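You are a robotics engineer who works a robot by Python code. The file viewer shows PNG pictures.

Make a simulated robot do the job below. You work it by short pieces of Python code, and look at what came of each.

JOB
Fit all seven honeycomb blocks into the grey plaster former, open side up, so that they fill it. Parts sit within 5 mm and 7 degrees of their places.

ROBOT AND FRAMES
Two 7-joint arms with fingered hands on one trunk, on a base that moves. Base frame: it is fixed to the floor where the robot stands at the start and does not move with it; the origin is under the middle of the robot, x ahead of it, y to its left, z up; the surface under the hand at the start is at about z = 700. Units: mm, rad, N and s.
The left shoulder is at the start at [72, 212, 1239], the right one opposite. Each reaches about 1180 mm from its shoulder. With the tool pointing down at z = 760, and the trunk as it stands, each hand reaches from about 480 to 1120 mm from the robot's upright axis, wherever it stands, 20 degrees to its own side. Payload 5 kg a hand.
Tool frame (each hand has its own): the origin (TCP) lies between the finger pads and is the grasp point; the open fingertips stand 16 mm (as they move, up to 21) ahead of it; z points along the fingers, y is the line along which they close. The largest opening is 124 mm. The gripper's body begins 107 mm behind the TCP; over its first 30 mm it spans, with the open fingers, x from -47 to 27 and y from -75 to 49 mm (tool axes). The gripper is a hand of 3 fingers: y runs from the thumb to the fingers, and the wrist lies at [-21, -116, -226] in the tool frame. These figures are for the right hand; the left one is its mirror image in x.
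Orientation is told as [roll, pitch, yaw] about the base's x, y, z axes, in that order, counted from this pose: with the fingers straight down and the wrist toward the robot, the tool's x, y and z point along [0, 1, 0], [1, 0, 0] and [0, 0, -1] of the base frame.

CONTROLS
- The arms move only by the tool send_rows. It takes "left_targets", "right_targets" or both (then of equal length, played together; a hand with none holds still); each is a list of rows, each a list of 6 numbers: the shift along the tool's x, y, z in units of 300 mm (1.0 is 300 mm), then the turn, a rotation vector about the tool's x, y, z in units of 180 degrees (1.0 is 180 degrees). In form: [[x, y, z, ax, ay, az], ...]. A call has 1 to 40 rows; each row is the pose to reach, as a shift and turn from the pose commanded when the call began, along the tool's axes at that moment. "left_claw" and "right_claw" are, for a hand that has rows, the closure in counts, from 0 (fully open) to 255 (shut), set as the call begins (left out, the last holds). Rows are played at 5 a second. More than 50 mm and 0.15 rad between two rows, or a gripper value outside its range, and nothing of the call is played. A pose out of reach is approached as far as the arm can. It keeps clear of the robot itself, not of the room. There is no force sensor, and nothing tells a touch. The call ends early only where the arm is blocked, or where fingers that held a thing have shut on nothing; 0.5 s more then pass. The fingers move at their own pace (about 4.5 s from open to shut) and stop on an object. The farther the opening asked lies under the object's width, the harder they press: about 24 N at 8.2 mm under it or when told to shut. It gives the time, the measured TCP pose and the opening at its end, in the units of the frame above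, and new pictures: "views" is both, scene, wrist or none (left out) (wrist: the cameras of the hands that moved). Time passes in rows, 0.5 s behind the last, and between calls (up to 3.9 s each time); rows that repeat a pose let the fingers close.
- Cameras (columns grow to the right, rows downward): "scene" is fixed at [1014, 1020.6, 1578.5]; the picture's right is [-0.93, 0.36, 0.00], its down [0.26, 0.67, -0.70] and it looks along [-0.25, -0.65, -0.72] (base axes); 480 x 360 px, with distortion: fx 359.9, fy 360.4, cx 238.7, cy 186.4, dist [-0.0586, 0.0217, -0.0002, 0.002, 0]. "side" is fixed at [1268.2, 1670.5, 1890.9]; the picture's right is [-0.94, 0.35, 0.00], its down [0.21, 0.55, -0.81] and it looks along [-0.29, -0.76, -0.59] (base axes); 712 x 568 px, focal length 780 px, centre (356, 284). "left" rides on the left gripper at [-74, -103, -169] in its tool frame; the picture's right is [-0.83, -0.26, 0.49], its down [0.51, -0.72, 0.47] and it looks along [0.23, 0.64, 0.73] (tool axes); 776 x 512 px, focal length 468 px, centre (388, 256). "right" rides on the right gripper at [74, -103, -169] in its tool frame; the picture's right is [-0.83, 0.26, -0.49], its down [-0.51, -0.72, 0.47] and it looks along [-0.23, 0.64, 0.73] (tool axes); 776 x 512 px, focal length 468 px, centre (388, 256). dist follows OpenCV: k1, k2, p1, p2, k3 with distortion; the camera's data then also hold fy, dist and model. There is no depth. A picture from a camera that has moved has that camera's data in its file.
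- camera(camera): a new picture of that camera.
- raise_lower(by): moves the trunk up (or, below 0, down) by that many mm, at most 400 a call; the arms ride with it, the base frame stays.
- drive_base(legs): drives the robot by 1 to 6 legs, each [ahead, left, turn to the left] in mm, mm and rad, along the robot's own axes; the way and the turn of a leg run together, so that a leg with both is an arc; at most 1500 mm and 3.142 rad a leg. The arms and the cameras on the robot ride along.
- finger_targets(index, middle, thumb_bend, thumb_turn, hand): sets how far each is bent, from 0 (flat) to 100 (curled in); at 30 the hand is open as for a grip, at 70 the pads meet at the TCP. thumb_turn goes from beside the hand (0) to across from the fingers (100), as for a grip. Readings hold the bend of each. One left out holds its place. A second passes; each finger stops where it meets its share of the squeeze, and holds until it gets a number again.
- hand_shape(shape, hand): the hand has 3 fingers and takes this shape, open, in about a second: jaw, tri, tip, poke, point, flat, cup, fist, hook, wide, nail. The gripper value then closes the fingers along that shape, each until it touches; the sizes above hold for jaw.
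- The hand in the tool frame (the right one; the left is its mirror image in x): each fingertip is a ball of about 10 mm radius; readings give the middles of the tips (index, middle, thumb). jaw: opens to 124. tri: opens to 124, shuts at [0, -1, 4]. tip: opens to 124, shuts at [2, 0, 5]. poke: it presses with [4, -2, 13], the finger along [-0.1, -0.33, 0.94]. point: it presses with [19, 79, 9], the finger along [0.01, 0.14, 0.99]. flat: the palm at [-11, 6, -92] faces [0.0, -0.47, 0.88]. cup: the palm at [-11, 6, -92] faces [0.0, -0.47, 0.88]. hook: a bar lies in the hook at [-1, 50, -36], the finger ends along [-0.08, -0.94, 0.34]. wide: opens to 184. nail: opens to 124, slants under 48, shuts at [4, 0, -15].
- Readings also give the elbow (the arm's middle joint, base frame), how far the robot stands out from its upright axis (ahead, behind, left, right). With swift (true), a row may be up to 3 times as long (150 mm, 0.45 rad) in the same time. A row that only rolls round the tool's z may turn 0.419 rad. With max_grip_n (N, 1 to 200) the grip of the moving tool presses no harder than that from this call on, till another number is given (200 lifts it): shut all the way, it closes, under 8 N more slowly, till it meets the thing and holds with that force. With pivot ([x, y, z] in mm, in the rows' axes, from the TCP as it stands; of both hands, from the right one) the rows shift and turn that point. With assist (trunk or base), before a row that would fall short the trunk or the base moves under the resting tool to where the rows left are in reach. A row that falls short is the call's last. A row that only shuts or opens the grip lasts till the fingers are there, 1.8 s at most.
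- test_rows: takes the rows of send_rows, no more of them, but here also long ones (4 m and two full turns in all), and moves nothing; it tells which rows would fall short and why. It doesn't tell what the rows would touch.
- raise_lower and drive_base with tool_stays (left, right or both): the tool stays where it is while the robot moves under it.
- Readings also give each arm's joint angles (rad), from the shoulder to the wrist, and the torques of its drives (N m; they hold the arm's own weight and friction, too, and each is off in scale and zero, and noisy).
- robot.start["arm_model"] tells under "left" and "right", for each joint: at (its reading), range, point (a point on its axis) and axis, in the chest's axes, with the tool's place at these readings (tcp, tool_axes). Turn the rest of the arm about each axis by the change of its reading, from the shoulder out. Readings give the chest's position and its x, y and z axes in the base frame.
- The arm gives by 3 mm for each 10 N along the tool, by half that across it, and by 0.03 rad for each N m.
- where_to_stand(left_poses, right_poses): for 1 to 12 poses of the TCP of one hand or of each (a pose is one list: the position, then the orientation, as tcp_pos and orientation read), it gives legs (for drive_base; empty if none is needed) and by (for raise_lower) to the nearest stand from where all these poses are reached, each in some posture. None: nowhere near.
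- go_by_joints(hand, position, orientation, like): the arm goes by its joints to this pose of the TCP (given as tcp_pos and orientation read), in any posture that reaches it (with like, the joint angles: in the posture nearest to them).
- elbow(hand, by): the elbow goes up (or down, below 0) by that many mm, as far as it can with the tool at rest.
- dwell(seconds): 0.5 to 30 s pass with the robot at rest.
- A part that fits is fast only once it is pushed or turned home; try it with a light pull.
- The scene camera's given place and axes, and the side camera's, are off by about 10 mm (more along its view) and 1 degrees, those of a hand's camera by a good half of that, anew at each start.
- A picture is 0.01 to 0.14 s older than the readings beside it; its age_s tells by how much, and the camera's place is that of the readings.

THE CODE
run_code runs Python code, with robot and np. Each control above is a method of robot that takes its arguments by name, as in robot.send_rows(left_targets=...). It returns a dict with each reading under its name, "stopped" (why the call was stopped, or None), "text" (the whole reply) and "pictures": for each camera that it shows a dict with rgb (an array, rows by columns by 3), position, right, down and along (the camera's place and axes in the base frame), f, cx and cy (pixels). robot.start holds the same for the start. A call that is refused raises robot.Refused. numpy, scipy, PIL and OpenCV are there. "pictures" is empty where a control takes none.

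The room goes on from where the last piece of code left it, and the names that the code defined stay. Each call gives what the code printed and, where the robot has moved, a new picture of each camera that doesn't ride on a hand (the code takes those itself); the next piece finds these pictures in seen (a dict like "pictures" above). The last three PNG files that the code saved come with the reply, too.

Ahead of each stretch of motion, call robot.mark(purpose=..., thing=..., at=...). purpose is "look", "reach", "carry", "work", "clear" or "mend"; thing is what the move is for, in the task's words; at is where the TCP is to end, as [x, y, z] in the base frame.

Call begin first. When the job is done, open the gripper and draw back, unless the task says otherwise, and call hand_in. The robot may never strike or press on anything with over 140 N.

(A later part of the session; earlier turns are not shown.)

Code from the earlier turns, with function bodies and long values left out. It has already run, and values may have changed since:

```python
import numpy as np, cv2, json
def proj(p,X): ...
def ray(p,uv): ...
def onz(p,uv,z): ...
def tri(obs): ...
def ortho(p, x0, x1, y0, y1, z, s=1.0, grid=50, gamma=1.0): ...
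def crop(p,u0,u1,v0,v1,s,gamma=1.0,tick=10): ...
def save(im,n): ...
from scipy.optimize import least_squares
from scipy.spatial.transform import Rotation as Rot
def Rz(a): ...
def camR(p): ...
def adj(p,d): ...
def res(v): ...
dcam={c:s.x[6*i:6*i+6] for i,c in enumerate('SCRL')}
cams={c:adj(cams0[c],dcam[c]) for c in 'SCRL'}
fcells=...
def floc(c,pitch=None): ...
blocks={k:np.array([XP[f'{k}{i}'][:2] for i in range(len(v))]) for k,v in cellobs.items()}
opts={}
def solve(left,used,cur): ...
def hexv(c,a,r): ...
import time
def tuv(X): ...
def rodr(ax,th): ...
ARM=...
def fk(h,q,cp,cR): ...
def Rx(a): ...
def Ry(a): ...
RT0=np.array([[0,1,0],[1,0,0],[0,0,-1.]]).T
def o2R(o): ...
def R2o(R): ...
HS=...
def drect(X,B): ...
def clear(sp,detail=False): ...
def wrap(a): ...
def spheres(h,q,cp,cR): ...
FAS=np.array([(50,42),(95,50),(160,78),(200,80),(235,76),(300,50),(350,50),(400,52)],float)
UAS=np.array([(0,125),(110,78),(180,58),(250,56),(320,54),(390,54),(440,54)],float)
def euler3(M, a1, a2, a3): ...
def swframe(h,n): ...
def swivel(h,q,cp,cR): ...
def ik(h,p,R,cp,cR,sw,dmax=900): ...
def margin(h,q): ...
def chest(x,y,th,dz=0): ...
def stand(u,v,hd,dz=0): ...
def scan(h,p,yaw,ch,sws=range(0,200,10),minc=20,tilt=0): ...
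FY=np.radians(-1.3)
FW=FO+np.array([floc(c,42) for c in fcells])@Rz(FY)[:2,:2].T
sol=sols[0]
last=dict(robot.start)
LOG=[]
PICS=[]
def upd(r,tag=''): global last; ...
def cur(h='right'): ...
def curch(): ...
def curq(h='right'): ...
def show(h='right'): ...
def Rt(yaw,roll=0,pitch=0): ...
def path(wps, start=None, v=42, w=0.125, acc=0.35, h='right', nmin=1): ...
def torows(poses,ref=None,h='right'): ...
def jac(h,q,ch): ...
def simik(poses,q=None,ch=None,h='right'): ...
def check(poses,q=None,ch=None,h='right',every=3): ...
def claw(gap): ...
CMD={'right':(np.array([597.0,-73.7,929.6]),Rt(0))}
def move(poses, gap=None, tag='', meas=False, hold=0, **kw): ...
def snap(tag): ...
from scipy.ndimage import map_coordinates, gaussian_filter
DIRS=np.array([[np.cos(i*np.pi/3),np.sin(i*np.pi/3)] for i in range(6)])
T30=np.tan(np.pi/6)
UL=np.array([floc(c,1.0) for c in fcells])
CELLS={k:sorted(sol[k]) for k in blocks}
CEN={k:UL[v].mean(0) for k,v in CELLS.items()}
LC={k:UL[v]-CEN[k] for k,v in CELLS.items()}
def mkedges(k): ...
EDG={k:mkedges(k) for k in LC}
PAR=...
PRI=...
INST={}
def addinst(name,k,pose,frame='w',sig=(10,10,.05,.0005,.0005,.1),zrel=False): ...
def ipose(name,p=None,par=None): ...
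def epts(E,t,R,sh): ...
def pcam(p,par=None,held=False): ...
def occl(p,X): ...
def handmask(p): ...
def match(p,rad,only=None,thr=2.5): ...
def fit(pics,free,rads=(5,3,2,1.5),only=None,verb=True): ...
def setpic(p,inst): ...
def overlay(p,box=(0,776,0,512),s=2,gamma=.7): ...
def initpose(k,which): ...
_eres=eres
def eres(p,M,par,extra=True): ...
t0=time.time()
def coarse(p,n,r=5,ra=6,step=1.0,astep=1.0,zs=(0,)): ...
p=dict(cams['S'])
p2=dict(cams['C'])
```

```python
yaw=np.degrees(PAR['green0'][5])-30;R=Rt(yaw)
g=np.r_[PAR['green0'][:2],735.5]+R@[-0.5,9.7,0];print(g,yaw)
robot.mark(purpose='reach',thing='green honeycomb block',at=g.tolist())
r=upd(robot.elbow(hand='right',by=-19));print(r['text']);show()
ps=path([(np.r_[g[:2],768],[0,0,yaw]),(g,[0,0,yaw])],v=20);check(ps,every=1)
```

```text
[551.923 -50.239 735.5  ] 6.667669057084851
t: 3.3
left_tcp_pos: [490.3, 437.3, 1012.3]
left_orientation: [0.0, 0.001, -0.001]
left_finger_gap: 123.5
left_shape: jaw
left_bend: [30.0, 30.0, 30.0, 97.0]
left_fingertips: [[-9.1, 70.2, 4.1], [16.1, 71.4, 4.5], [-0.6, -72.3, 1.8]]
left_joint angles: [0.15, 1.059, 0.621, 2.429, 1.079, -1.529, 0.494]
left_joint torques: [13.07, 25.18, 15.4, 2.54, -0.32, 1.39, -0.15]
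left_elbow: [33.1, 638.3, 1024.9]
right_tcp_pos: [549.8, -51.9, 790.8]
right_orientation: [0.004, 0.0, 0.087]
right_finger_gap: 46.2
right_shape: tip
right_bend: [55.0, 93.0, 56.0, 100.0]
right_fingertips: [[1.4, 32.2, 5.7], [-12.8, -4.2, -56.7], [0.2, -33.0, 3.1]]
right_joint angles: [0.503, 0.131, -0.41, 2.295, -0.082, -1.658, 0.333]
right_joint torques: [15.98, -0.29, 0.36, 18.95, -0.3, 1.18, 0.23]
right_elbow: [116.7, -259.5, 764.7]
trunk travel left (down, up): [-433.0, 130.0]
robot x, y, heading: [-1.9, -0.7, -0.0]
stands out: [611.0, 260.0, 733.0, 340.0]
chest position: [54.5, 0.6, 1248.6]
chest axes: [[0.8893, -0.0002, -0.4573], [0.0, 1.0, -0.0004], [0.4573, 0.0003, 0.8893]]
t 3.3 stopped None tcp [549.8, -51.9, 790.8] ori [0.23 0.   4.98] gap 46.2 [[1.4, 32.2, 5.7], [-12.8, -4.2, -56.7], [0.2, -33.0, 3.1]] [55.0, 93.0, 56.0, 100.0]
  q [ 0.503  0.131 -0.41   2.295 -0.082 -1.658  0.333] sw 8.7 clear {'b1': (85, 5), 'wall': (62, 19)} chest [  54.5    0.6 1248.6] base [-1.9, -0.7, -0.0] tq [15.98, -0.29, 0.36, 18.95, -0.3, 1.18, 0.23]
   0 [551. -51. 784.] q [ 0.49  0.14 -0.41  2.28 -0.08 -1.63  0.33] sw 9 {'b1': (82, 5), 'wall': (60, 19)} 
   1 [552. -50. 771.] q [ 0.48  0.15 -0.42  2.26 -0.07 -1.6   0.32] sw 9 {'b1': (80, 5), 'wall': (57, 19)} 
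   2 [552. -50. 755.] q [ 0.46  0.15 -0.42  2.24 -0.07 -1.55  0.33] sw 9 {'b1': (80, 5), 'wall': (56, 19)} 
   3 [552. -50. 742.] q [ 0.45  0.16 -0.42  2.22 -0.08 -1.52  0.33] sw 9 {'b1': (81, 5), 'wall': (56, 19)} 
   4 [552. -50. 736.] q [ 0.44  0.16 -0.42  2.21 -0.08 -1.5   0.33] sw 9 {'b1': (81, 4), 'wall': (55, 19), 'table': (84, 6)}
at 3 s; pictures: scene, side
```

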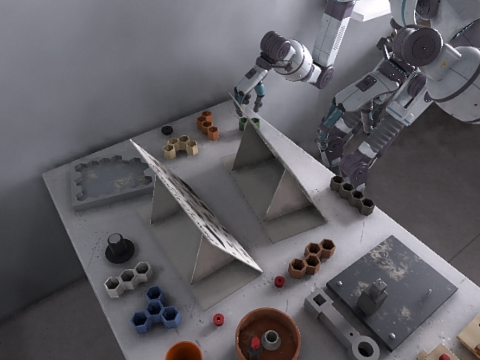

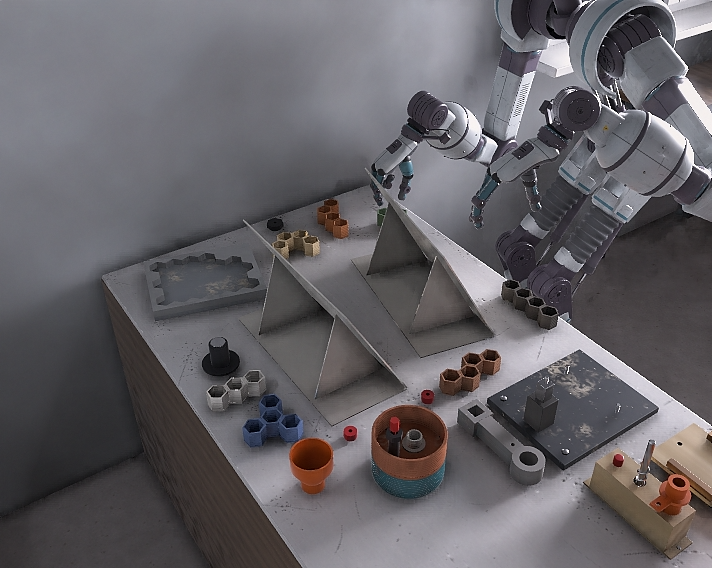

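```python
move(ps,meas=True)
r=robot.camera(camera='right');print([k for k in r],r['text'])
p=snap('at green');setpic(p,['green0','cream0','orange0','former']);print({k:v for k,v in p.items() if k!='rgb'})
save(overlay(p),'w.png')
```

```text
t 4.7 stopped None tcp [550.7, -51.2, 734.7] ori [-0.29  0.11  6.65] gap 46.2 [[1.4, 32.2, 5.7], [-12.8, -4.2, -56.7], [0.2, -33.0, 3.1]] [55.0, 93.0, 55.0, 100.0]
  q [ 0.482  0.241 -0.478  2.213 -0.045 -1.513  0.426] sw 15.4 clear {'b1': (83, 4), 'wall': (16, 19), 'table': (85, 6)} chest [  54.7    0.2 1249. ] base [-1.9, -0.7, -0.0] tq [15.38, 0.54, 1.53, 20.42, -0.36, 1.08, 0.27]
['stopped', 'text', 'taken', 'pictures'] taken
{'position': array([440.6,   9.4, 902.2]), 'right': array([ 0.359, -0.791,  0.496]), 'down': array([-0.659, -0.591, -0.465]), 'along': array([ 0.661, -0.16 , -0.733]), 'f': 468.3, 'cx': 388.0, 'cy': 256.0, 'age_s': 0.04, 'tag': 'at green', 'tcp': (array([550.7, -51.2, 734.7]), array([[-0.116,  0.993, -0.001],
       [ 0.993,  0.116, -0.005],
       [-0.005, -0.002, -1.   ]])), 'tips': array([[  1.4,  32.2,   5.7],
       [-12.8,  -4.2, -56.7],
       [  0.2, -33. ,   3.1]]), 'inst': ['green0', 'cream0', 'orange0', 'former']}
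at 5 s; pictures: scene, side, w.png
```

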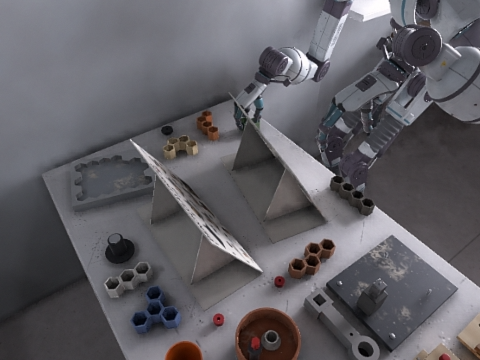

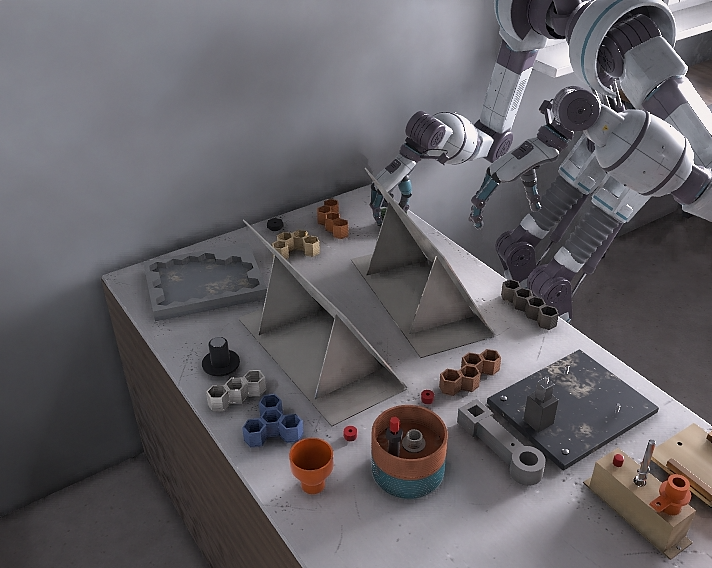

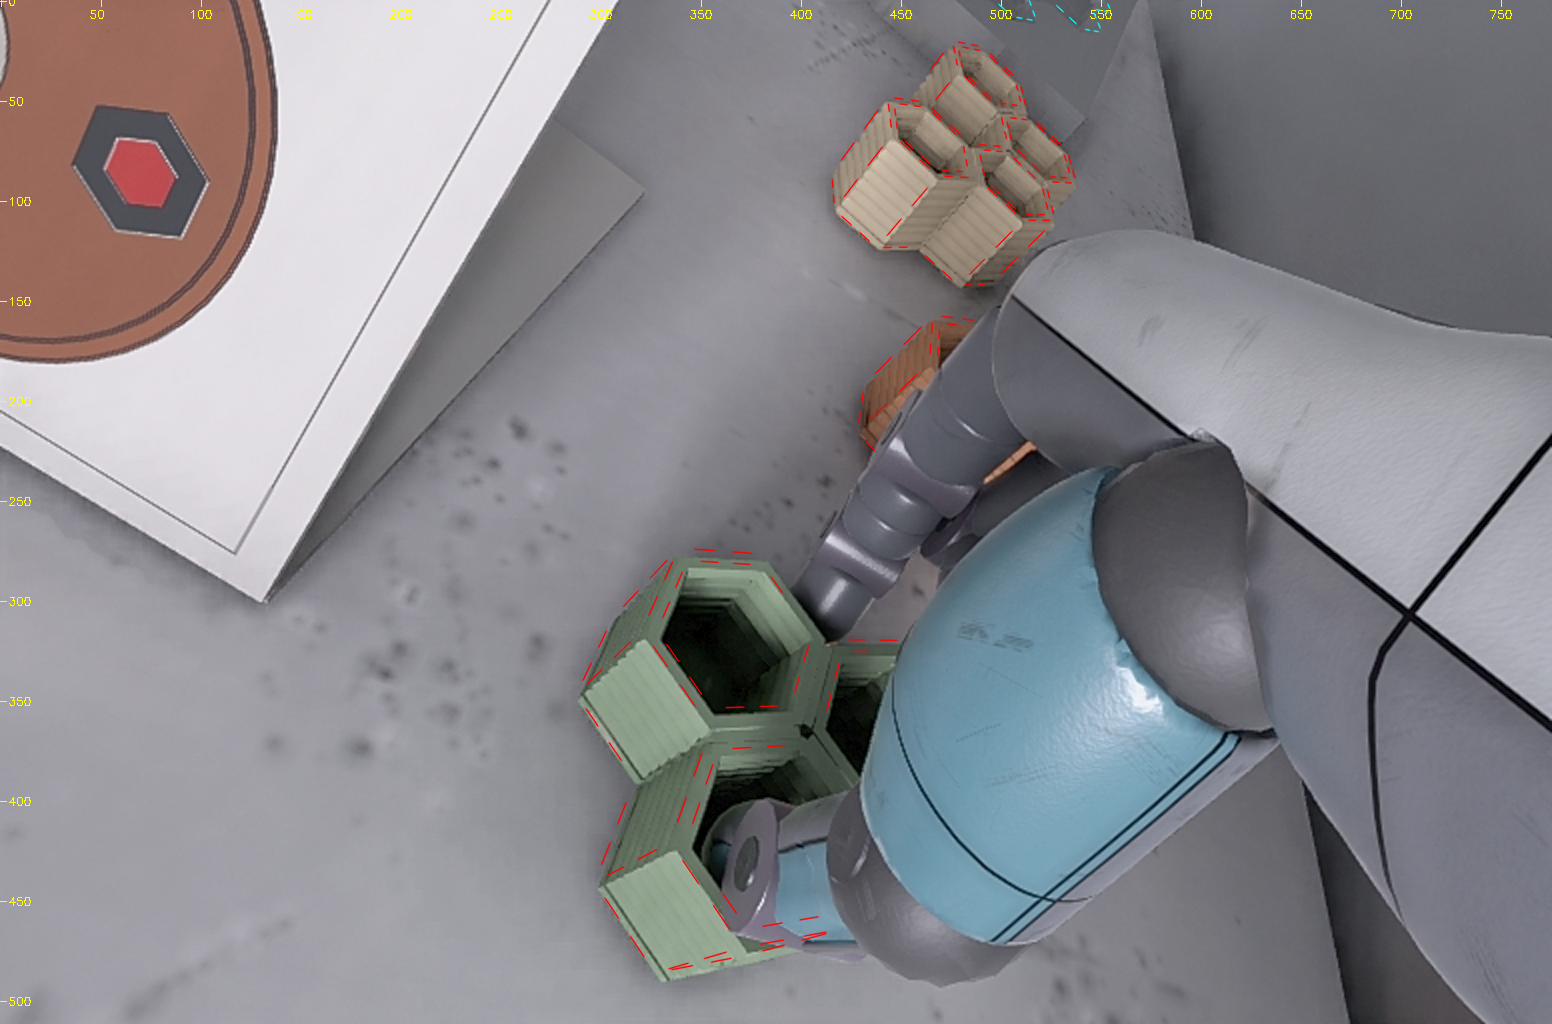

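```python
p1=PICS[-1]
p=robot.camera(camera='right')['pictures']['right'];print({k:v for k,v in p.items() if k!='rgb'},np.abs(p['rgb'].astype(int)-p1['rgb']).mean())
g1=cv2.cvtColor(p1['rgb'],cv2.COLOR_RGB2GRAY).astype(np.float32);g2=cv2.cvtColor(p['rgb'],cv2.COLOR_RGB2GRAY).astype(np.float32)
print(cv2.phaseCorrelate(g1[:300,:330],g2[:300,:330]))
for q in PICS:
    tp,tR=q['tcp'];print(tR.T@(q['position']-tp),(tR.T@camR(q)).T.round(4).tolist())
MOUNT=(np.mean([q['tcp'][1].T@(q['position']-q['tcp'][0]) for q in PICS],0),Rot.from_matrix([q['tcp'][1].T@camR(q) for q in PICS]).mean().as_matrix())
def pictcp(p):
    R=camR(p)@MOUNT[1].T;return p['position']-R@MOUNT[0],R
def snap(tag,inst):
    p=robot.camera(camera='right')['pictures']['right'];p['tag']=tag;p['tcp']=pictcp(p);p['tips']=np.array(last['right_fingertips']);PICS.append(p);setpic(p,inst);return p
def setpic(p,inst):
    p['inst']=list(inst);n='n_'+p['tag'];PAR[n]=np.zeros(6);PRI[n]=(np.zeros(6),np.array([.5,.5,.5,.002,.002,.002]))
PICS.pop();snap('at green',['green0','cream0','orange0'])
for p in PICS: setpic(p,p['inst'])
fit(PICS[2:],['n_at green'],rads=(6,5,4,3,2))
fit(PICS,['cam','zb','shape','green0','cream0','orange0','former']+['n_'+p['tag'] for p in PICS],rads=(3,2,2,1.5,1.5))
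save(overlay(PICS[2],(250,560,0,512),2.5),'w.png')
qa=[np.array(l['right_joint angles']) for t,l in LOG]
for a,b in[(0,1),(2,3)]:
    qm=(qa[a]+qa[b])/2;J=jac('right',qm,curch())[2];n=np.linalg.svd(J)[2][-1];n*=np.sign(n[1])
    print(n,'null step',n@(qa[b]-qa[a]),'mid',n@(ARM['right']['rng'].mean(1)-qm),'leftstart',n@(ARM['left']['at']-qm),'zero',n@(-qm))
```

```text
{'position': array([440.6,   9.4, 902.2]), 'right': array([ 0.359, -0.791,  0.496]), 'down': array([-0.659, -0.591, -0.465]), 'along': array([ 0.661, -0.16 , -0.733]), 'f': 468.3, 'cx': 388.0, 'cy': 256.0, 'age_s': 0.04} 2.163439983354811
((-0.001417847864900068, 0.0012195296361312558), 0.9986982651463261)
[  74.63  -103.9   -169.575] [[-0.8301, 0.2621, -0.4921], [-0.5072, -0.7215, 0.4714], [-0.2315, 0.6409, 0.7319]]
[  73.155 -104.123 -170.073] [[-0.831, 0.2609, -0.4913], [-0.5061, -0.7213, 0.4728], [-0.231, 0.6415, 0.7315]]
[  72.098 -102.681 -167.658] [[-0.8295, 0.264, -0.4921], [-0.5083, -0.722, 0.4694], [-0.2314, 0.6395, 0.7331]]
  at green {'green0': (46, 0.41), 'cream0': (103, 0.33), 'orange0': (11, 0.29)}
   n_at green [-0.51 -0.77  0.14  0.14  0.01  0.13] +- [0.25 0.24 0.24 0.05 0.06 0.05]
  start {'green0': (38, 0.32), 'cream0': (109, 0.2), 'orange0': (104, 0.23), 'former': (91, 0.11)}
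  over green {'green0': (62, 0.28), 'cream0': (103, 0.21), 'orange0': (19, 0.18), 'former': (31, 0.09)}
  at green {'green0': (45, 0.35), 'cream0': (98, 0.29), 'orange0': (11, 0.33)}
   cam [-2.58 -0.39 -8.06  0.52  0.29  0.18] +- [0.78 0.86 2.53 0.16 0.16 0.23]
   zb [741.14] +- [1.73]
   shape [42.37 19.84 16.89 21.05 39.36 18.  ] +- [0.17 0.09 0.07 0.2  0.21 0.27]
   green0 [542.   -51.17  -0.01   0.01   0.01  36.89] +- [1.66 0.88 0.05 0.03 0.03 0.32]
   cream0 [835.11 -28.59   0.    -0.     0.01 114.89] +- [1.92 1.46 0.05 0.03 0.03 0.32]
   orange0 [ 696.98 -118.62    0.01    0.      0.01  -76.15] +- [1.71 0.99 0.05 0.03 0.03 0.32]
   former [1100.49   41.75  731.22   -0.01   -0.01   -1.56] +- [2.85 2.77 1.78 0.03 0.03 0.31]
   n_start [ 0.36  0.49 -0.23  0.   -0.01  0.02] +- [0.44 0.42 0.38 0.07 0.08 0.07]
   n_over green [ 0.02  0.03  0.12 -0.06  0.   -0.09] +- [0.37 0.36 0.34 0.07 0.08 0.08]
   n_at green [-0.36 -0.49  0.19  0.09  0.01  0.06] +- [0.39 0.38 0.37 0.08 0.08 0.08]
[ 0.25   0.516 -0.354 -0.     0.38  -0.007  0.633] null step 0.13632206513935002 mid 0.06746759951304197 leftstart 0.3790367459951974 zero -0.7177076901439822
[ 0.263  0.543 -0.39  -0.     0.261 -0.041  0.643] null step 0.14432633440987386 mid 0.13079307763830575 leftstart 0.3377272604253066 zero -0.6959498635672026
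at 5 s; pictures: w.png
```

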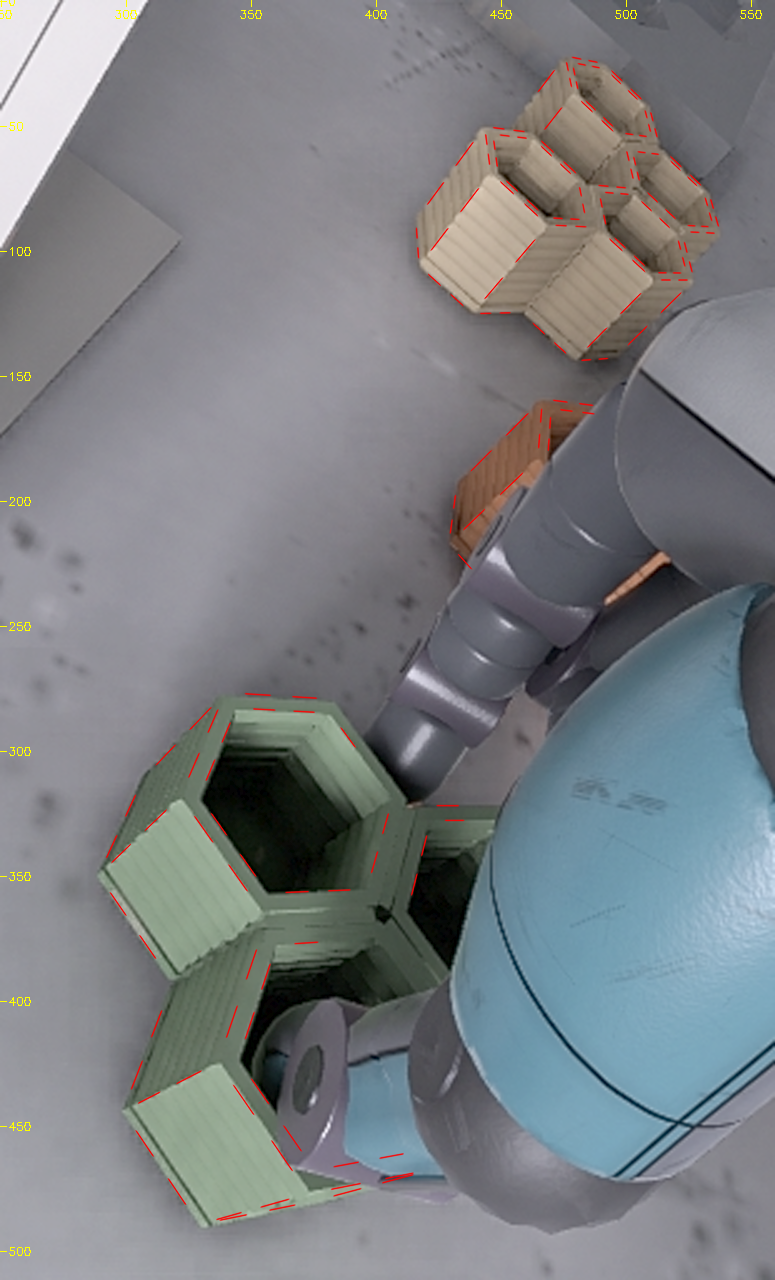

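```python
for t,l in LOG: print(l['left_tcp_pos'],l['left_orientation'],l['chest position'])
MOUNT=(np.array([74.,-103,-169]),MOUNT[1])
def fixpic(p,tcp):
    p.setdefault('given',(p['position'].copy(),camR(p)));p['tcp']=tcp;p['position']=tcp[0]+tcp[1]@MOUNT[0];p['right'],p['down'],p['along']=(tcp[1]@MOUNT[1]).T
def setpic(p,inst):
    p['inst']=list(inst);n='n_'+p['tag'];PAR[n]=np.zeros(6);PRI[n]=(np.zeros(6),np.array([.3,.3,.3,.001,.001,.001]))
def snap(tag,inst):
    p=robot.camera(camera='right')['pictures']['right'];p['tag']=tag;fixpic(p,cur());p['tips']=np.array(last['right_fingertips']);PICS.append(p);setpic(p,inst);return p
PICS[2]['tcp']=cur()
for p in PICS: fixpic(p,p['tcp']);setpic(p,p['inst'])
PAR['cam'][:3]+=[-.2,.1,-.8]
for p in PICS: fit([p],['n_'+p['tag']],rads=(4,3),verb=False)
fit(PICS,['cam','zb','shape','green0','cream0','orange0','former']+['n_'+p['tag'] for p in PICS],rads=(3,2,2,1.5,1.5))
def spheres(h,q,cp,cR):
    p,R,pts,axs=fk(h,q,cp,cR);hs=HS.copy()
    if h=='left': hs[:,0]*=-1
    out=[np.c_[hs[:,:3]@R.T+p,hs[:,3]]]
    W=pts[5];fa=(pts[4]-W);fa/=np.linalg.norm(fa)
    out.append(np.c_[W+fa*FAS[:,:1],FAS[:,1]]);out.append([np.r_[pts[3],75]])
    ua=pts[2]-pts[1];ua/=np.linalg.norm(ua);out.append(np.c_[pts[1]+ua*UAS[:,:1],UAS[:,1]])
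    return np.vstack(out)
HS[9]=[77,-112,-179,24];HS[5]=[-4,44,-75,28];HS[6]=[-4,38,-45,24]
def target(k):
    t,R=ipose('former');return t+R@np.r_[CEN[k]*PAR['shape'][0],0]+[0,0,22],PAR['former'][5]
def cl(k,c): return (UL[c]-CEN[k])*PAR['shape'][0]
# grip: TCP place in the block's own frame, hand yaw in it (deg), roll
GR={'green':(9.4*np.array([.866,-.5]),-30,0),'orange':(cl('orange',13)+[39.5,-5.6],-3,0),'cream':((cl('cream',11)+cl('cream',17))/2,-60,0),'dark':(np.zeros(2),90,0),
'brown':(np.zeros(2),-101,0),'white':(np.array([21.,0]),-90,0),'blue':((cl('blue',9)+cl('blue',15))/2,-60,0)}
def gpose(k,t,a,g=None):
    g=g or GR[k];return np.r_[t[:2]+Rz(a)[:2,:2]@g[0],t[2]-6],[g[2],0,np.degrees(a)+g[1]]
def pickpose(k,g=None): return gpose(k,ipose(k+'0')[0],PAR[k+'0'][5],g)
def placepose(k,g=None): return gpose(k,*target(k),g)
def scan(p,o,ch,h='right',sws=range(0,200,10),minc=20):
    R=o2R(np.radians(o));s='';best=(-999,'x',0)
    for sw in sws:
        c=[clear(spheres(h,q,*ch)) for q in ik(h,np.array(p,float),R,*ch,np.radians(sw)) if margin(h,q)>.06 and q[5]<0]
        s+=' ' if not c else '#' if c[0][0]>minc+15 else '+' if c[0][0]>minc else '-' if c[0][0]>0 else '.'
        if c and c[0][0]>best[0]: best=c[0]
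    return f'|{s}| {best[0]:.0f}{best[1]}#{best[2]}'.ljust(36)
STS=[(60,60,35),(60,160,35),(130,130,45),(135,200,60),(150,220,70)]
print(STS,[tuv(stand(*s)[0]+stand(*s)[1]@[20,-212,0]) for s in STS])
for k in GR:
    for nm,f in[('pick',pickpose),('place',placepose)]:
        p,o=f(k);print(f'{k:7}{nm:6}{o[2]:5.0f}',''.join(scan(p,o,stand(*s)) for s in STS))
```

```text
[490.4, 436.9, 1012.4] [0.0, 0.001, -0.001] [54.6, 0.1, 1249.0]
[490.3, 437.0, 1012.6] [0.0, 0.001, -0.001] [54.5, 0.2, 1248.9]
[490.3, 437.3, 1012.3] [0.0, 0.001, -0.001] [54.5, 0.6, 1248.6]
[490.6, 437.0, 1012.3] [0.0, 0.001, -0.001] [54.7, 0.2, 1249.0]
  start {'green0': (38, 0.42), 'cream0': (108, 0.23), 'orange0': (104, 0.25), 'former': (91, 0.07)}
  over green {'green0': (62, 0.38), 'cream0': (103, 0.23), 'orange0': (19, 0.12), 'former': (31, 0.06)}
  at green {'green0': (41, 0.38), 'cream0': (97, 0.26), 'orange0': (13, 0.36)}
   cam [-1.64 -0.09 -9.15  0.54  0.12  0.19] +- [0.71 0.8  2.42 0.15 0.15 0.2 ]
   zb [741.6] +- [1.67]
   shape [42.32 19.88 16.9  21.   39.16 17.98] +- [0.13 0.07 0.06 0.18 0.18 0.27]
   green0 [541.81 -50.62  -0.01   0.     0.    37.01] +- [1.59 0.76 0.05 0.03 0.03 0.29]
   cream0 [834.6  -27.49   0.     0.     0.02 114.95] +- [1.77 1.35 0.05 0.03 0.03 0.29]
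   orange0 [ 696.78 -117.67    0.01    0.01    0.01  -76.1 ] +- [1.6  0.89 0.05 0.03 0.03 0.29]
   former [1099.73   43.24  731.45   -0.      0.     -1.51] +- [2.48 2.57 1.72 0.03 0.03 0.29]
   n_start [-0.19  0.19 -0.29  0.05 -0.02  0.02] +- [0.27 0.27 0.25 0.04 0.04 0.04]
   n_over green [ 0.15  0.22 -0.43  0.04  0.08 -0.02] +- [0.23 0.23 0.23 0.04 0.04 0.04]
   n_at green [ 0.06 -0.35  0.74 -0.09 -0.06  0.01] +- [0.24 0.24 0.24 0.04 0.04 0.04]
[(60, 60, 35), (60, 160, 35), (130, 130, 45), (135, 200, 60), (150, 220, 70)] [array([ 207., -110., 1240.]), array([ 207.,  -10., 1240.]), array([ 304.,  -12., 1240.]), array([ 340.,  108., 1240.]), array([ 368.,  165., 1240.])]
green  pick      7 |                    | -999x#0      |#######...........+ | 80b1#5       |                    | -999x#0      |##      ####        | 80b1#5       |###        #        | 80b1#5       
green  place   -32 |...............  .  | -10wall#5    |                    | -999x#0      |....................| -10wall#5    |....................| -10wall#5    |................... | -10wall#5    
orange pick    -79 |#        ....       | 36b1#0       |+#      .......     | 36b1#0       |-##     ......    ##| 36b1#0       |.-+#####+-.....-   #| 36b1#0       |..-+#######+   ##  #| 36b1#0       
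orange place    -5 |                    | -999x#0      |                    | -999x#0      |.-###+----.---++## #| 41wall#4     |....-############ ##| 41wall#4     |.....-+########   ##| 41wall#4     
cream  pick     55 |+++..............-+ | 32wall#0     |++++-......... ..-++| 32wall#0     |++++-......... ..-++| 32wall#0     |.+++++--...... .-+++| 32wall#0     |.-++++++---. . -++++| 32wall#0     
cream  place   -62 |-######+----+###    | 36wall#5     |..+###############  | 36wall#5     |..-###+-....-+######| 36wall#5     |....+###############| 36wall#5     |.....+##############| 36wall#5     
dark   pick     14 |##      .#####      | 87table#6    |###     .####       | 87table#6    |#         #         | 87table#6    |                    | -999x#0      |                    | -999x#0      
dark   place    88 |                    | -999x#0      |                    | -999x#0      |                    | -999x#0      |                    | -999x#0      |                    | -999x#0      
brown  pick     13 |###+-....--+###     | 43b1#2       |###+-....--+##      | 43b1#2       |#+-........-+#      | 43b1#2       |#++........-+#      | 40b1#13      |#++-........-+#     | 43b1#2       
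brown  place  -103 |                    | -999x#0      |                    | -999x#0      |                    | -999x#0      |                    | -999x#0      |                    | -999x#0      
white  pick    -79 |                    | -999x#0      |                    | -999x#0      |                    | -999x#0      |                    | -999x#0      |...........---++++++| 31tamper#6   
white  place   -92 |                    | -999x#0      |                    | -999x#0      |                    | -999x#0      |                    | -999x#0      |                    | -999x#0      
blue   pick   -101 |                    | -999x#0      |                    | -999x#0      |                    | -999x#0      |                    | -999x#0      |       .....---     | 17b2#13      
blue   place   -62 |                    | -999x#0      |                    | -999x#0      |                    | -999x#0      |                    | -999x#0      |                    | -999x#0
at 5 s; pictures: none, as the robot has not moved
```

```python
def target(k):
    t,R=ipose('former');return t+R@np.r_[(CEN[k]-CEN['former'])*PAR['shape'][0],0]+[0,0,22],PAR['former'][5]
print(STS,[tuv(stand(*s)[0]+stand(*s)[1]@[20,-212,0]) for s in STS])
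for k in GR:
    for nm,f in[('pick',pickpose),('place',placepose)]:
        p,o=f(k);print(f'{k:7}{nm:6}{o[2]:5.0f}',''.join(scan(p,o,stand(*s)) for s in STS))
# residuals by edge kind
for p in PICS:
    M=match(p,2.5)
    for n,(E,uv,nr,w) in M.items():
        c=pcam(p);A,B=epts(E,*ipose(n,p),PAR['shape']);r=(((proj(c,A)+proj(c,B))/2-uv)*nr).sum(1)
        sh=np.array([np.linalg.norm(LC[INST[n]['k']]-(e[1:3]+DIRS[(DIRS@(e[3:5]+e[6:8])).argmax()]),axis=1).min()<.1 and e[0]==1 for e in E])
        print(p['tag'],n,{k:(r[(E[:,0]==k)&~sh].mean().round(2),r[(E[:,0]==k)&~sh].std().round(2)) for k in set(E[:,0].astype(int).tolist())},'shared',r[sh].mean().round(2),r[sh].std().round(2))
```

```text
[(60, 60, 35), (60, 160, 35), (130, 130, 45), (135, 200, 60), (150, 220, 70)] [array([ 207., -110., 1240.]), array([ 207.,  -10., 1240.]), array([ 304.,  -12., 1240.]), array([ 340.,  108., 1240.]), array([ 368.,  165., 1240.])]
green  pick      7 |                    | -999x#0      |#######...........+ | 80b1#5       |                    | -999x#0      |##      ####        | 80b1#5       |###        #        | 80b1#5       
green  place   -32 |+####-........+##   | 60b2#9       |.-#####++--++#####  | 60b2#9       |..###+-.......+#####| 60b2#9       |...+#####+++####### | 60b2#9       |....+############## | 60b2#9       
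orange pick    -79 |#        ....       | 36b1#0       |+#      .......     | 36b1#0       |-##     ......    ##| 36b1#0       |.-+#####+-.....-   #| 36b1#0       |..-+#######+   ##  #| 36b1#0       
orange place    -5 |+####-.......-+##   | 45b2#9       |.-#######++#######  | 45b2#9       |..####-......-+### #| 45b2#9       |...-################| 45b2#9       |....+############ ##| 45b2#9       
cream  pick     55 |+++..............-+ | 32wall#0     |++++-......... ..-++| 32wall#0     |++++-......... ..-++| 32wall#0     |.+++++--...... .-+++| 32wall#0     |.-++++++---. . -++++| 32wall#0     
cream  place   -62 |.------.....----    | 13b2#9       |...--------------   | 13b2#9       |..-----.....------- | 13b2#9       |....----------------| 13b2#9       |......--------------| 13b2#9       
dark   pick     14 |##      .#####      | 87table#6    |###     .####       | 87table#6    |#         #         | 87table#6    |                    | -999x#0      |                    | -999x#0      
dark   place    88 |+#######++++#   #   | 79b2#4       |                    | -999x#0      |..+####--..--   ####| 79b2#4       |....-########   ####| 79b2#4       |.....-#######    ###| 79b2#4       
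brown  pick     13 |###+-....--+###     | 43b1#2       |###+-....--+##      | 43b1#2       |#+-........-+#      | 43b1#2       |#++........-+#      | 40b1#13      |#++-........-+#     | 43b1#2       
brown  place  -103 |                    | -999x#0      |                    | -999x#0      |                    | -999x#0      |                    | -999x#0      |                    | -999x#0      
white  pick    -79 |                    | -999x#0      |                    | -999x#0      |                    | -999x#0      |                    | -999x#0      |...........---++++++| 31tamper#6   
white  place   -92 |                    | -999x#0      |                    | -999x#0      |...-+++++++++++     | 32wall#5     |....--++++++++++    | 32wall#5     |.....-++++++++++ +++| 32wall#5     
blue   pick   -101 |                    | -999x#0      |                    | -999x#0      |                    | -999x#0      |                    | -999x#0      |       .....---     | 17b2#13      
blue   place   -62 |                    | -999x#0      |                    | -999x#0      |....+++++++++++++++ | 25b2#0       |......-+++++++++++++| 25b2#0       |.......+++++++++++++| 25b2#0       
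start green0 {0: (np.float64(0.18), np.float64(0.42)), 1: (np.float64(0.19), np.float64(0.54)), 2: (np.float64(-0.54), np.float64(0.18)), 3: (np.float64(-0.79), np.float64(0.13))} shared 0.9 0.26
start cream0 {0: (np.float64(0.41), np.float64(0.67)), 1: (np.float64(-0.26), np.float64(0.83)), 2: (np.float64(0.02), np.float64(0.36)), 3: (np.float64(-0.0), np.float64(0.58))} shared 0.03 0.55
start orange0 {0: (np.float64(0.29), np.float64(0.68)), 1: (np.float64(0.05), np.float64(0.34)), 2: (np.float64(0.31), np.float64(0.5)), 3: (np.float64(-0.43), np.float64(0.33))} shared 0.35 0.49
start former {4: (np.float64(0.1), np.float64(0.45)), 5: (np.float64(0.08), np.float64(0.1)), 6: (np.float64(-0.17), np.float64(0.57))} shared nan nan
over green green0 {0: (np.float64(0.42), np.float64(0.21)), 1: (np.float64(0.2), np.float64(0.47)), 2: (np.float64(-0.15), np.float64(0.96)), 3: (np.float64(-0.39), np.float64(0.64))} shared 0.07 0.24
over green cream0 {0: (np.float64(0.46), np.float64(0.58)), 1: (np.float64(-0.47), np.float64(0.84)), 2: (np.float64(0.0), np.float64(0.37)), 3: (np.float64(-0.06), np.float64(0.16))} shared -0.02 0.23
over green orange0 {0: (np.float64(0.62), np.float64(0.79)), 1: (np.float64(-0.05), np.float64(0.14)), 2: (np.float64(-0.15), np.float64(0.16)), 3: (np.float64(0.2), np.float64(0.45))} shared nan nan
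over green former {4: (np.float64(0.13), np.float64(0.57)), 5: (np.float64(-0.12), np.float64(0.0)), 6: (np.float64(0.01), np.float64(0.13))} shared nan nan
at green green0 {0: (np.float64(-0.55), np.float64(1.14)), 1: (np.float64(-0.06), np.float64(0.57)), 2: (np.float64(-0.63), np.float64(1.0)), 3: (np.float64(0.53), np.float64(0.81))} shared -0.1 0.38
at green cream0 {0: (np.float64(0.54), np.float64(0.69)), 1: (np.float64(-0.48), np.float64(0.69)), 2: (np.float64(-0.05), np.float64(0.34)), 3: (np.float64(0.36), np.float64(0.31))} shared -0.18 0.73
at green orange0 {0: (np.float64(0.36), np.float64(0.39)), 1: (np.float64(1.09), np.float64(1.13)), 2: (np.float64(-0.48), np.float64(0.06)), 3: (np.float64(-0.01), np.float64(0.34))} shared nan nan
at 5 s; pictures: none, as the robot has not moved
```

```python
def grip(gap,n=1,**kw):
    r=robot.send_rows(right_targets=[[0]*6]*n,right_claw=claw(gap),**kw);upd(r,'grip');show();return r
grip(0)
p=snap('green shut',['green0','cream0']);p['skip']=['green0'];save(overlay(p,(250,560,200,512),3.5),'w.png')
```

```text
t 6.4 stopped None tcp [550.6, -51.2, 734.5] ori [-0.29  0.06  6.65] gap 31.2 [[0.6, 24.1, 5.6], [-12.8, -3.9, -62.7], [-0.1, -24.4, 3.4]] [60.0, 96.0, 60.0, 100.0]
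  q [ 0.48   0.243 -0.478  2.213 -0.045 -1.511  0.428] sw 15.5 clear {'b1': (84, 4), 'wall': (10, 19), 'table': (86, 6)} chest [  54.7    0.1 1249. ] base [-1.9, -0.7, -0.0] tq [15.23, 0.83, 1.12, 20.23, -0.49, 1.23, 0.32]
at 6 s; pictures: scene, side, w.png
```

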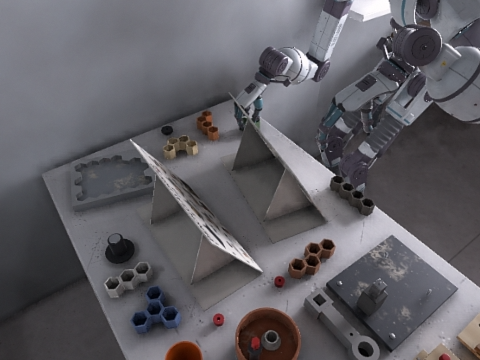

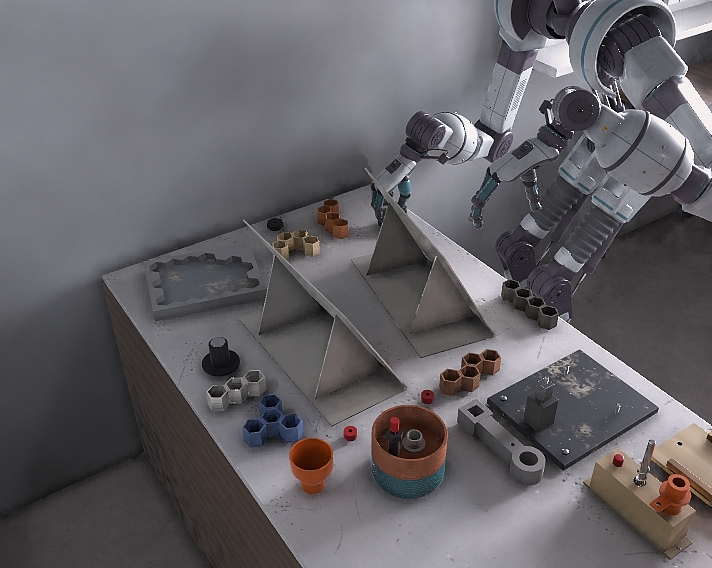

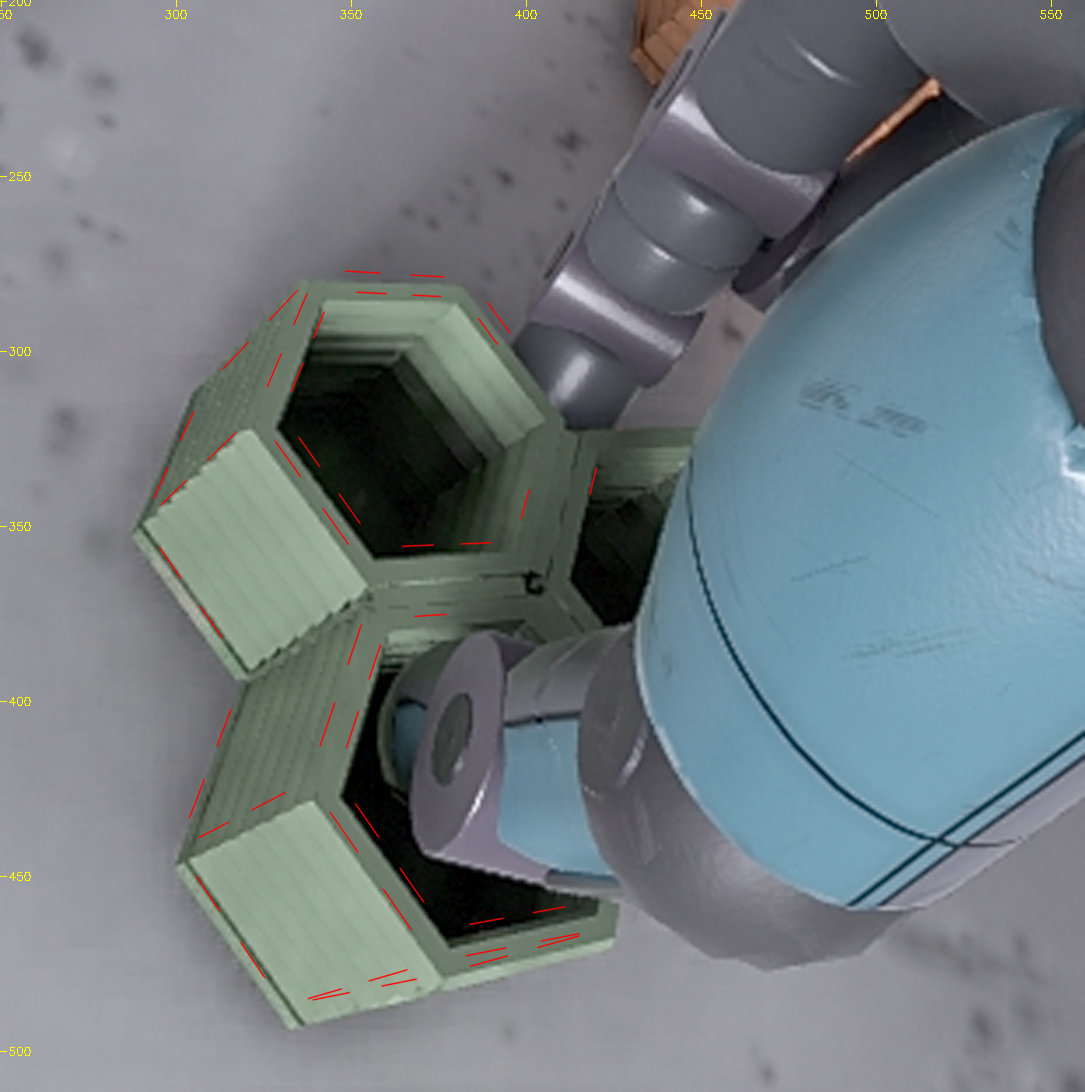

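```python
def ikA(p,o,sw,ch=None,h='right'):
    s=[q for q in ik(h,np.array(p,float),o2R(np.radians(o)),*(ch or curch()),np.radians(sw),dmax=912) if q[5]<0]
    return s[0] if s else None
def jcheck(qa,qb,ch=None,n=10,h='right'):
    ch=ch or curch()
    for f in np.linspace(0,1,n+1):
        q=qa+(qb-qa)*f;p,R,_,_=fk(h,q,*ch);print('  %.2f'%f,p.round(0),np.degrees(R2o(R)).round(0),'sw %.0f'%np.degrees(swivel(h,q,*ch)),clear(spheres(h,q,*ch),True))
qa=ikA([550.6,-51.2,775],[0,0,6.6],17)
for P_,o_ in[([850,-45,900],[0,0,-10]),([900,-35,900],[0,0,-15])]:
    qb=ikA(P_,o_,18);print(qb);jcheck(qa,qb)
    for f in np.linspace(0,1,7):
        s_=(140*f,200*f,60*f);print(np.round(s_),scan(P_,o_,stand(*s_)),clear(spheres('left',curq('left'),*stand(*s_)),True),fk('left',curq('left'),*stand(*s_))[0])
```

```text
[ 1.164  0.062 -0.423  1.611 -0.019 -1.675  0.558]
  0.00 [551. -51. 775.] [0. 0. 7.] sw 17 {'b1': (82, 5), 'wall': (0, 19)}
  0.10 [585. -52. 778.] [-0. -0.  5.] sw 17 {'b1': (84, 4), 'wall': (2, 19)}
  0.20 [618. -52. 783.] [-1. -0.  3.] sw 18 {'b1': (86, 4), 'wall': (4, 19)}
  0.30 [651. -53. 791.] [-1. -0.  1.] sw 18 {'b1': (86, 3), 'wall': (5, 19)}
  0.40 [683. -53. 801.] [-1. -0. -1.] sw 18 {'b1': (70, 9), 'wall': (7, 19)}
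  0.50 [714. -53. 813.] [-1. -0. -2.] sw 18 {'b1': (48, 9), 'wall': (9, 19)}
  0.60 [744. -52. 827.] [-1. -0. -4.] sw 18 {'b1': (31, 9), 'wall': (12, 19)}
  0.70 [772. -51. 842.] [-1. -0. -6.] sw 18 {'b1': (36, 9), 'wall': (14, 19)}
  0.80 [800. -49. 860.] [-0. -0. -7.] sw 18 {'b1': (58, 9), 'wall': (17, 19)}
  0.90 [826. -47. 879.] [-0. -0. -9.] sw 18 {'b1': (88, 9), 'wall': (20, 19)}
  1.00 [850. -45. 900.] [  0.   0. -10.] sw 18 {'wall': (23, 19)}
[0. 0. 0.] |##-............     | 64wall#20     {} [ 492.157  436.331 1013.943]
[23. 33. 10.] |##+...........      | 82wall#19     {} [ 423.853  553.01  1013.943]
[47. 67. 20.] |###............     | 75b1#13       {} [ 343.123  654.037 1013.943]
[ 70. 100.  30.] |###-............#   | 76wall#19     {} [ 252.876  737.491 1013.943]
[ 93. 133.  40.] |-###-...........##  | 104wall#14    {} [ 156.307  801.987 1013.943]
[117. 167.  50.] |.+###-.........+## #| 119wall#4     {} [  56.805  846.714 1013.943]
[140. 200.  60.] |.-#####-.. ..-+### #| 119wall#4     {} [ -42.154  871.464 1013.943]
[ 1.254  0.017 -0.432  1.427 -0.065 -1.621  0.633]
  0.00 [551. -51. 775.] [0. 0. 7.] sw 17 {'b1': (82, 5), 'wall': (0, 19)}
  0.10 [591. -51. 775.] [-0. -0.  4.] sw 17 {'b1': (83, 4), 'wall': (3, 19)}
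  0.20 [631. -51. 779.] [-1. -0.  2.] sw 18 {'b1': (85, 3), 'wall': (6, 19)}
  0.30 [670. -51. 785.] [-1. -0. -1.] sw 18 {'b1': (72, 9), 'wall': (9, 19)}
  0.40 [708. -50. 794.] [-1. -0. -3.] sw 18 {'b1': (42, 9), 'wall': (12, 19)}
  0.50 [745. -49. 806.] [-1. -0. -5.] sw 18 {'b1': (15, 9), 'wall': (15, 19)}
  0.60 [780. -47. 821.] [-1. -0. -7.] sw 18 {'b1': (15, 9), 'wall': (19, 19)}
  0.70 [813. -45. 837.] [-1. -0. -9.] sw 18 {'b1': (47, 9), 'wall': (23, 19)}
  0.80 [844. -42. 856.] [ -0.  -0. -11.] sw 18 {'b1': (85, 9), 'wall': (27, 19)}
  0.90 [873. -39. 877.] [ -0.  -0. -13.] sw 18 {'wall': (32, 19)}
  1.00 [900. -35. 900.] [  0.   0. -15.] sw 18 {'wall': (37, 19)}
[0. 0. 0.] |##+............     | 64wall#20     {} [ 492.157  436.331 1013.943]
[23. 33. 10.] |###...........      | 68b1#13       {} [ 423.853  553.01  1013.943]
[47. 67. 20.] |+##-...........     | 56b1#13       {} [ 343.123  654.037 1013.943]
[ 70. 100.  30.] |-##+............#   | 68b1#13       {} [ 252.876  737.491 1013.943]
[ 93. 133.  40.] |.+##-..........-## #| 116wall#4     {} [ 156.307  801.987 1013.943]
[117. 167.  50.] |.-###-.........### #| 116wall#4     {} [  56.805  846.714 1013.943]
[140. 200.  60.] |..-###+-.....-#### #| 116wall#4     {} [ -42.154  871.464 1013.943]
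at 6 s; pictures: none, as the robot has not moved
```

```python
robot.mark(purpose='carry',thing='green honeycomb block',at=placepose('green')[0].tolist())
p0,R_=CMD['right']
move([(p0+[0,0,28],R_),(p0+[8,0,72],R_)])
P_,o_=[820,-45,950],[0,0,-10]
qb=ikA(P_,o_,10);print(qb);jcheck(curq(),qb)
addinst('greenH','green',[-9.7,0,6,0,0,np.radians(30.3)],frame='t',sig=(5,5,5,.08,.08,.1))
p=snap('green up',['greenH','cream0','orange0','former']);coarse(p,'greenH',3,3,zs=(-1,0,1));fit([p],['greenH','n_green up'],rads=(3,2,1.5));save(overlay(p),'w.png')
```

```text
t 7.3 stopped None tcp [559.0, -48.9, 805.5] ori [-0.23 -0.06  6.65] gap 28.4 [[1.3, 23.0, 4.6], [-12.8, -3.4, -70.8], [-0.1, -23.1, 2.4]] [61.0, 100.0, 62.0, 100.0]
  q [ 0.576  0.202 -0.463  2.292 -0.017 -1.691  0.396] sw 14.7 clear {'b1': (81, 5), 'wall': (18, 19)} chest [  55.1    0.4 1249. ] base [-1.9, -0.7, -0.0] tq [18.35, -0.14, 1.82, 18.76, -0.36, 1.21, 0.23]
[ 1.145 -0.032 -0.322  1.724 -0.123 -1.796  0.438]
  0.00 [558. -49. 806.] [-0.  0.  7.] sw 15 {'b1': (81, 5), 'wall': (18, 19)}
  0.10 [590. -52. 813.] [-1. -0.  5.] sw 15 {'b1': (84, 5), 'wall': (22, 19)}
  0.20 [620. -54. 822.] [-1. -0.  3.] sw 14 {'b1': (86, 4), 'wall': (26, 19)}
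  0.30 [650. -55. 833.] [-1. -1.  1.] sw 14 {'wall': (30, 19)}
  0.40 [678. -56. 845.] [-1. -1. -1.] sw 14 {'b1': (89, 3), 'wall': (35, 19)}
  0.50 [705. -56. 860.] [-1. -1. -3.] sw 13 {'b1': (80, 9), 'wall': (39, 19)}
  0.60 [731. -55. 875.] [-1. -1. -5.] sw 13 {'b1': (76, 9), 'wall': (44, 19)}
  0.70 [755. -54. 892.] [-1. -1. -6.] sw 12 {'b1': (84, 9), 'wall': (49, 19)}
  0.80 [778. -52. 910.] [-1. -0. -7.] sw 11 {'wall': (54, 19)}
  0.90 [800. -49. 929.] [-0. -0. -9.] sw 11 {'wall': (60, 19)}
  1.00 [820. -45. 950.] [  0.   0. -10.] sw 10 {'wall': (65, 20)}
  coarse greenH 50 2.88 [-2.  3. -1.] 3.0
  green up {'greenH': (43, 0.25), 'cream0': (103, 0.23), 'orange0': (20, 0.38), 'former': (51, 0.1)}
   greenH [-9.9   1.29 -0.13  0.94  0.41 33.02] +- [0.15 0.13 0.36 0.22 0.29 0.18]
   n_green up [-0.29  0.43 -0.08 -0.01 -0.04 -0.04] +- [0.21 0.19 0.27 0.02 0.03 0.04]
at 7 s; pictures: scene, side, w.png
```

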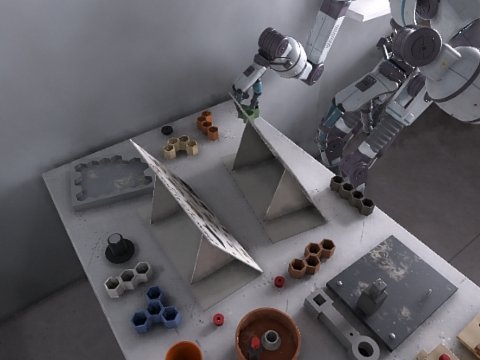

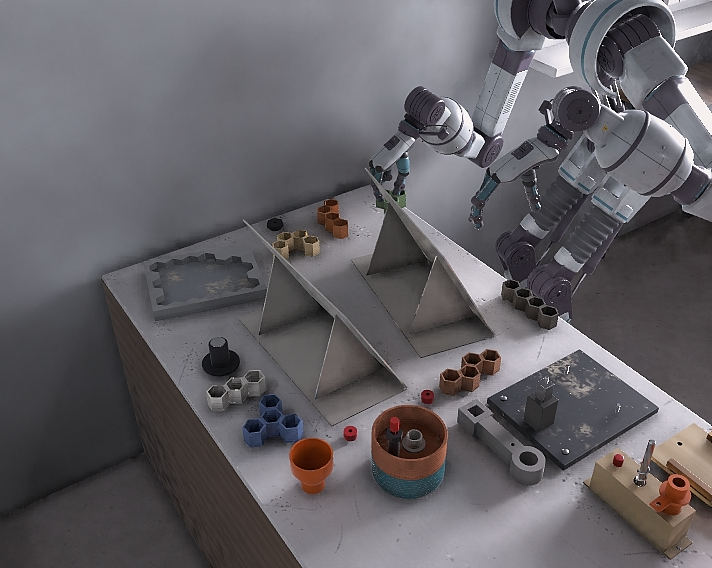

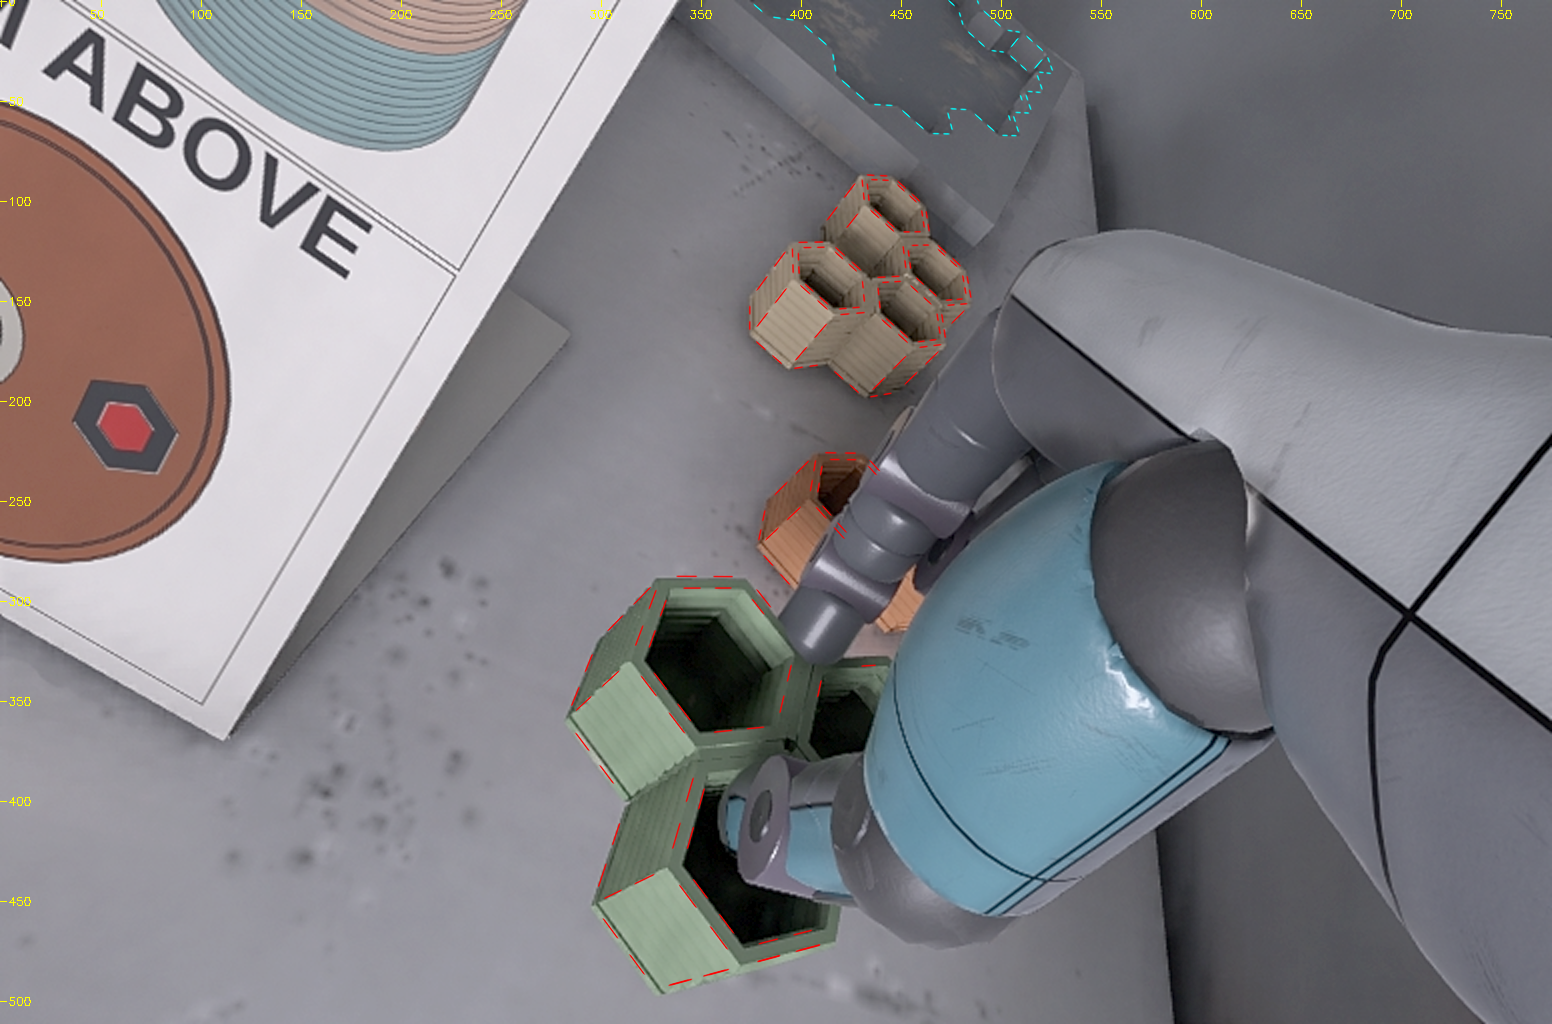

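```python
pa=PICS[-1];pb=robot.camera(camera='right')['pictures']['right']
g1=cv2.cvtColor(pa['rgb'],cv2.COLOR_RGB2GRAY).astype(np.float32);g2=cv2.cvtColor(pb['rgb'],cv2.COLOR_RGB2GRAY).astype(np.float32)
print(pa['age_s'],pb['age_s'],cv2.phaseCorrelate(g1[280:500,280:440].copy(),g2[280:500,280:440].copy()))
save(np.hstack([crop(q,330,500,240,480,4,.7,20) for q in (PICS[-2],pb)]),'w.png')
```

```text
0.045 0.045 ((-0.006503269635388165, 0.5002275197452946), 0.9963403974109226)
at 7 s; pictures: w.png
```

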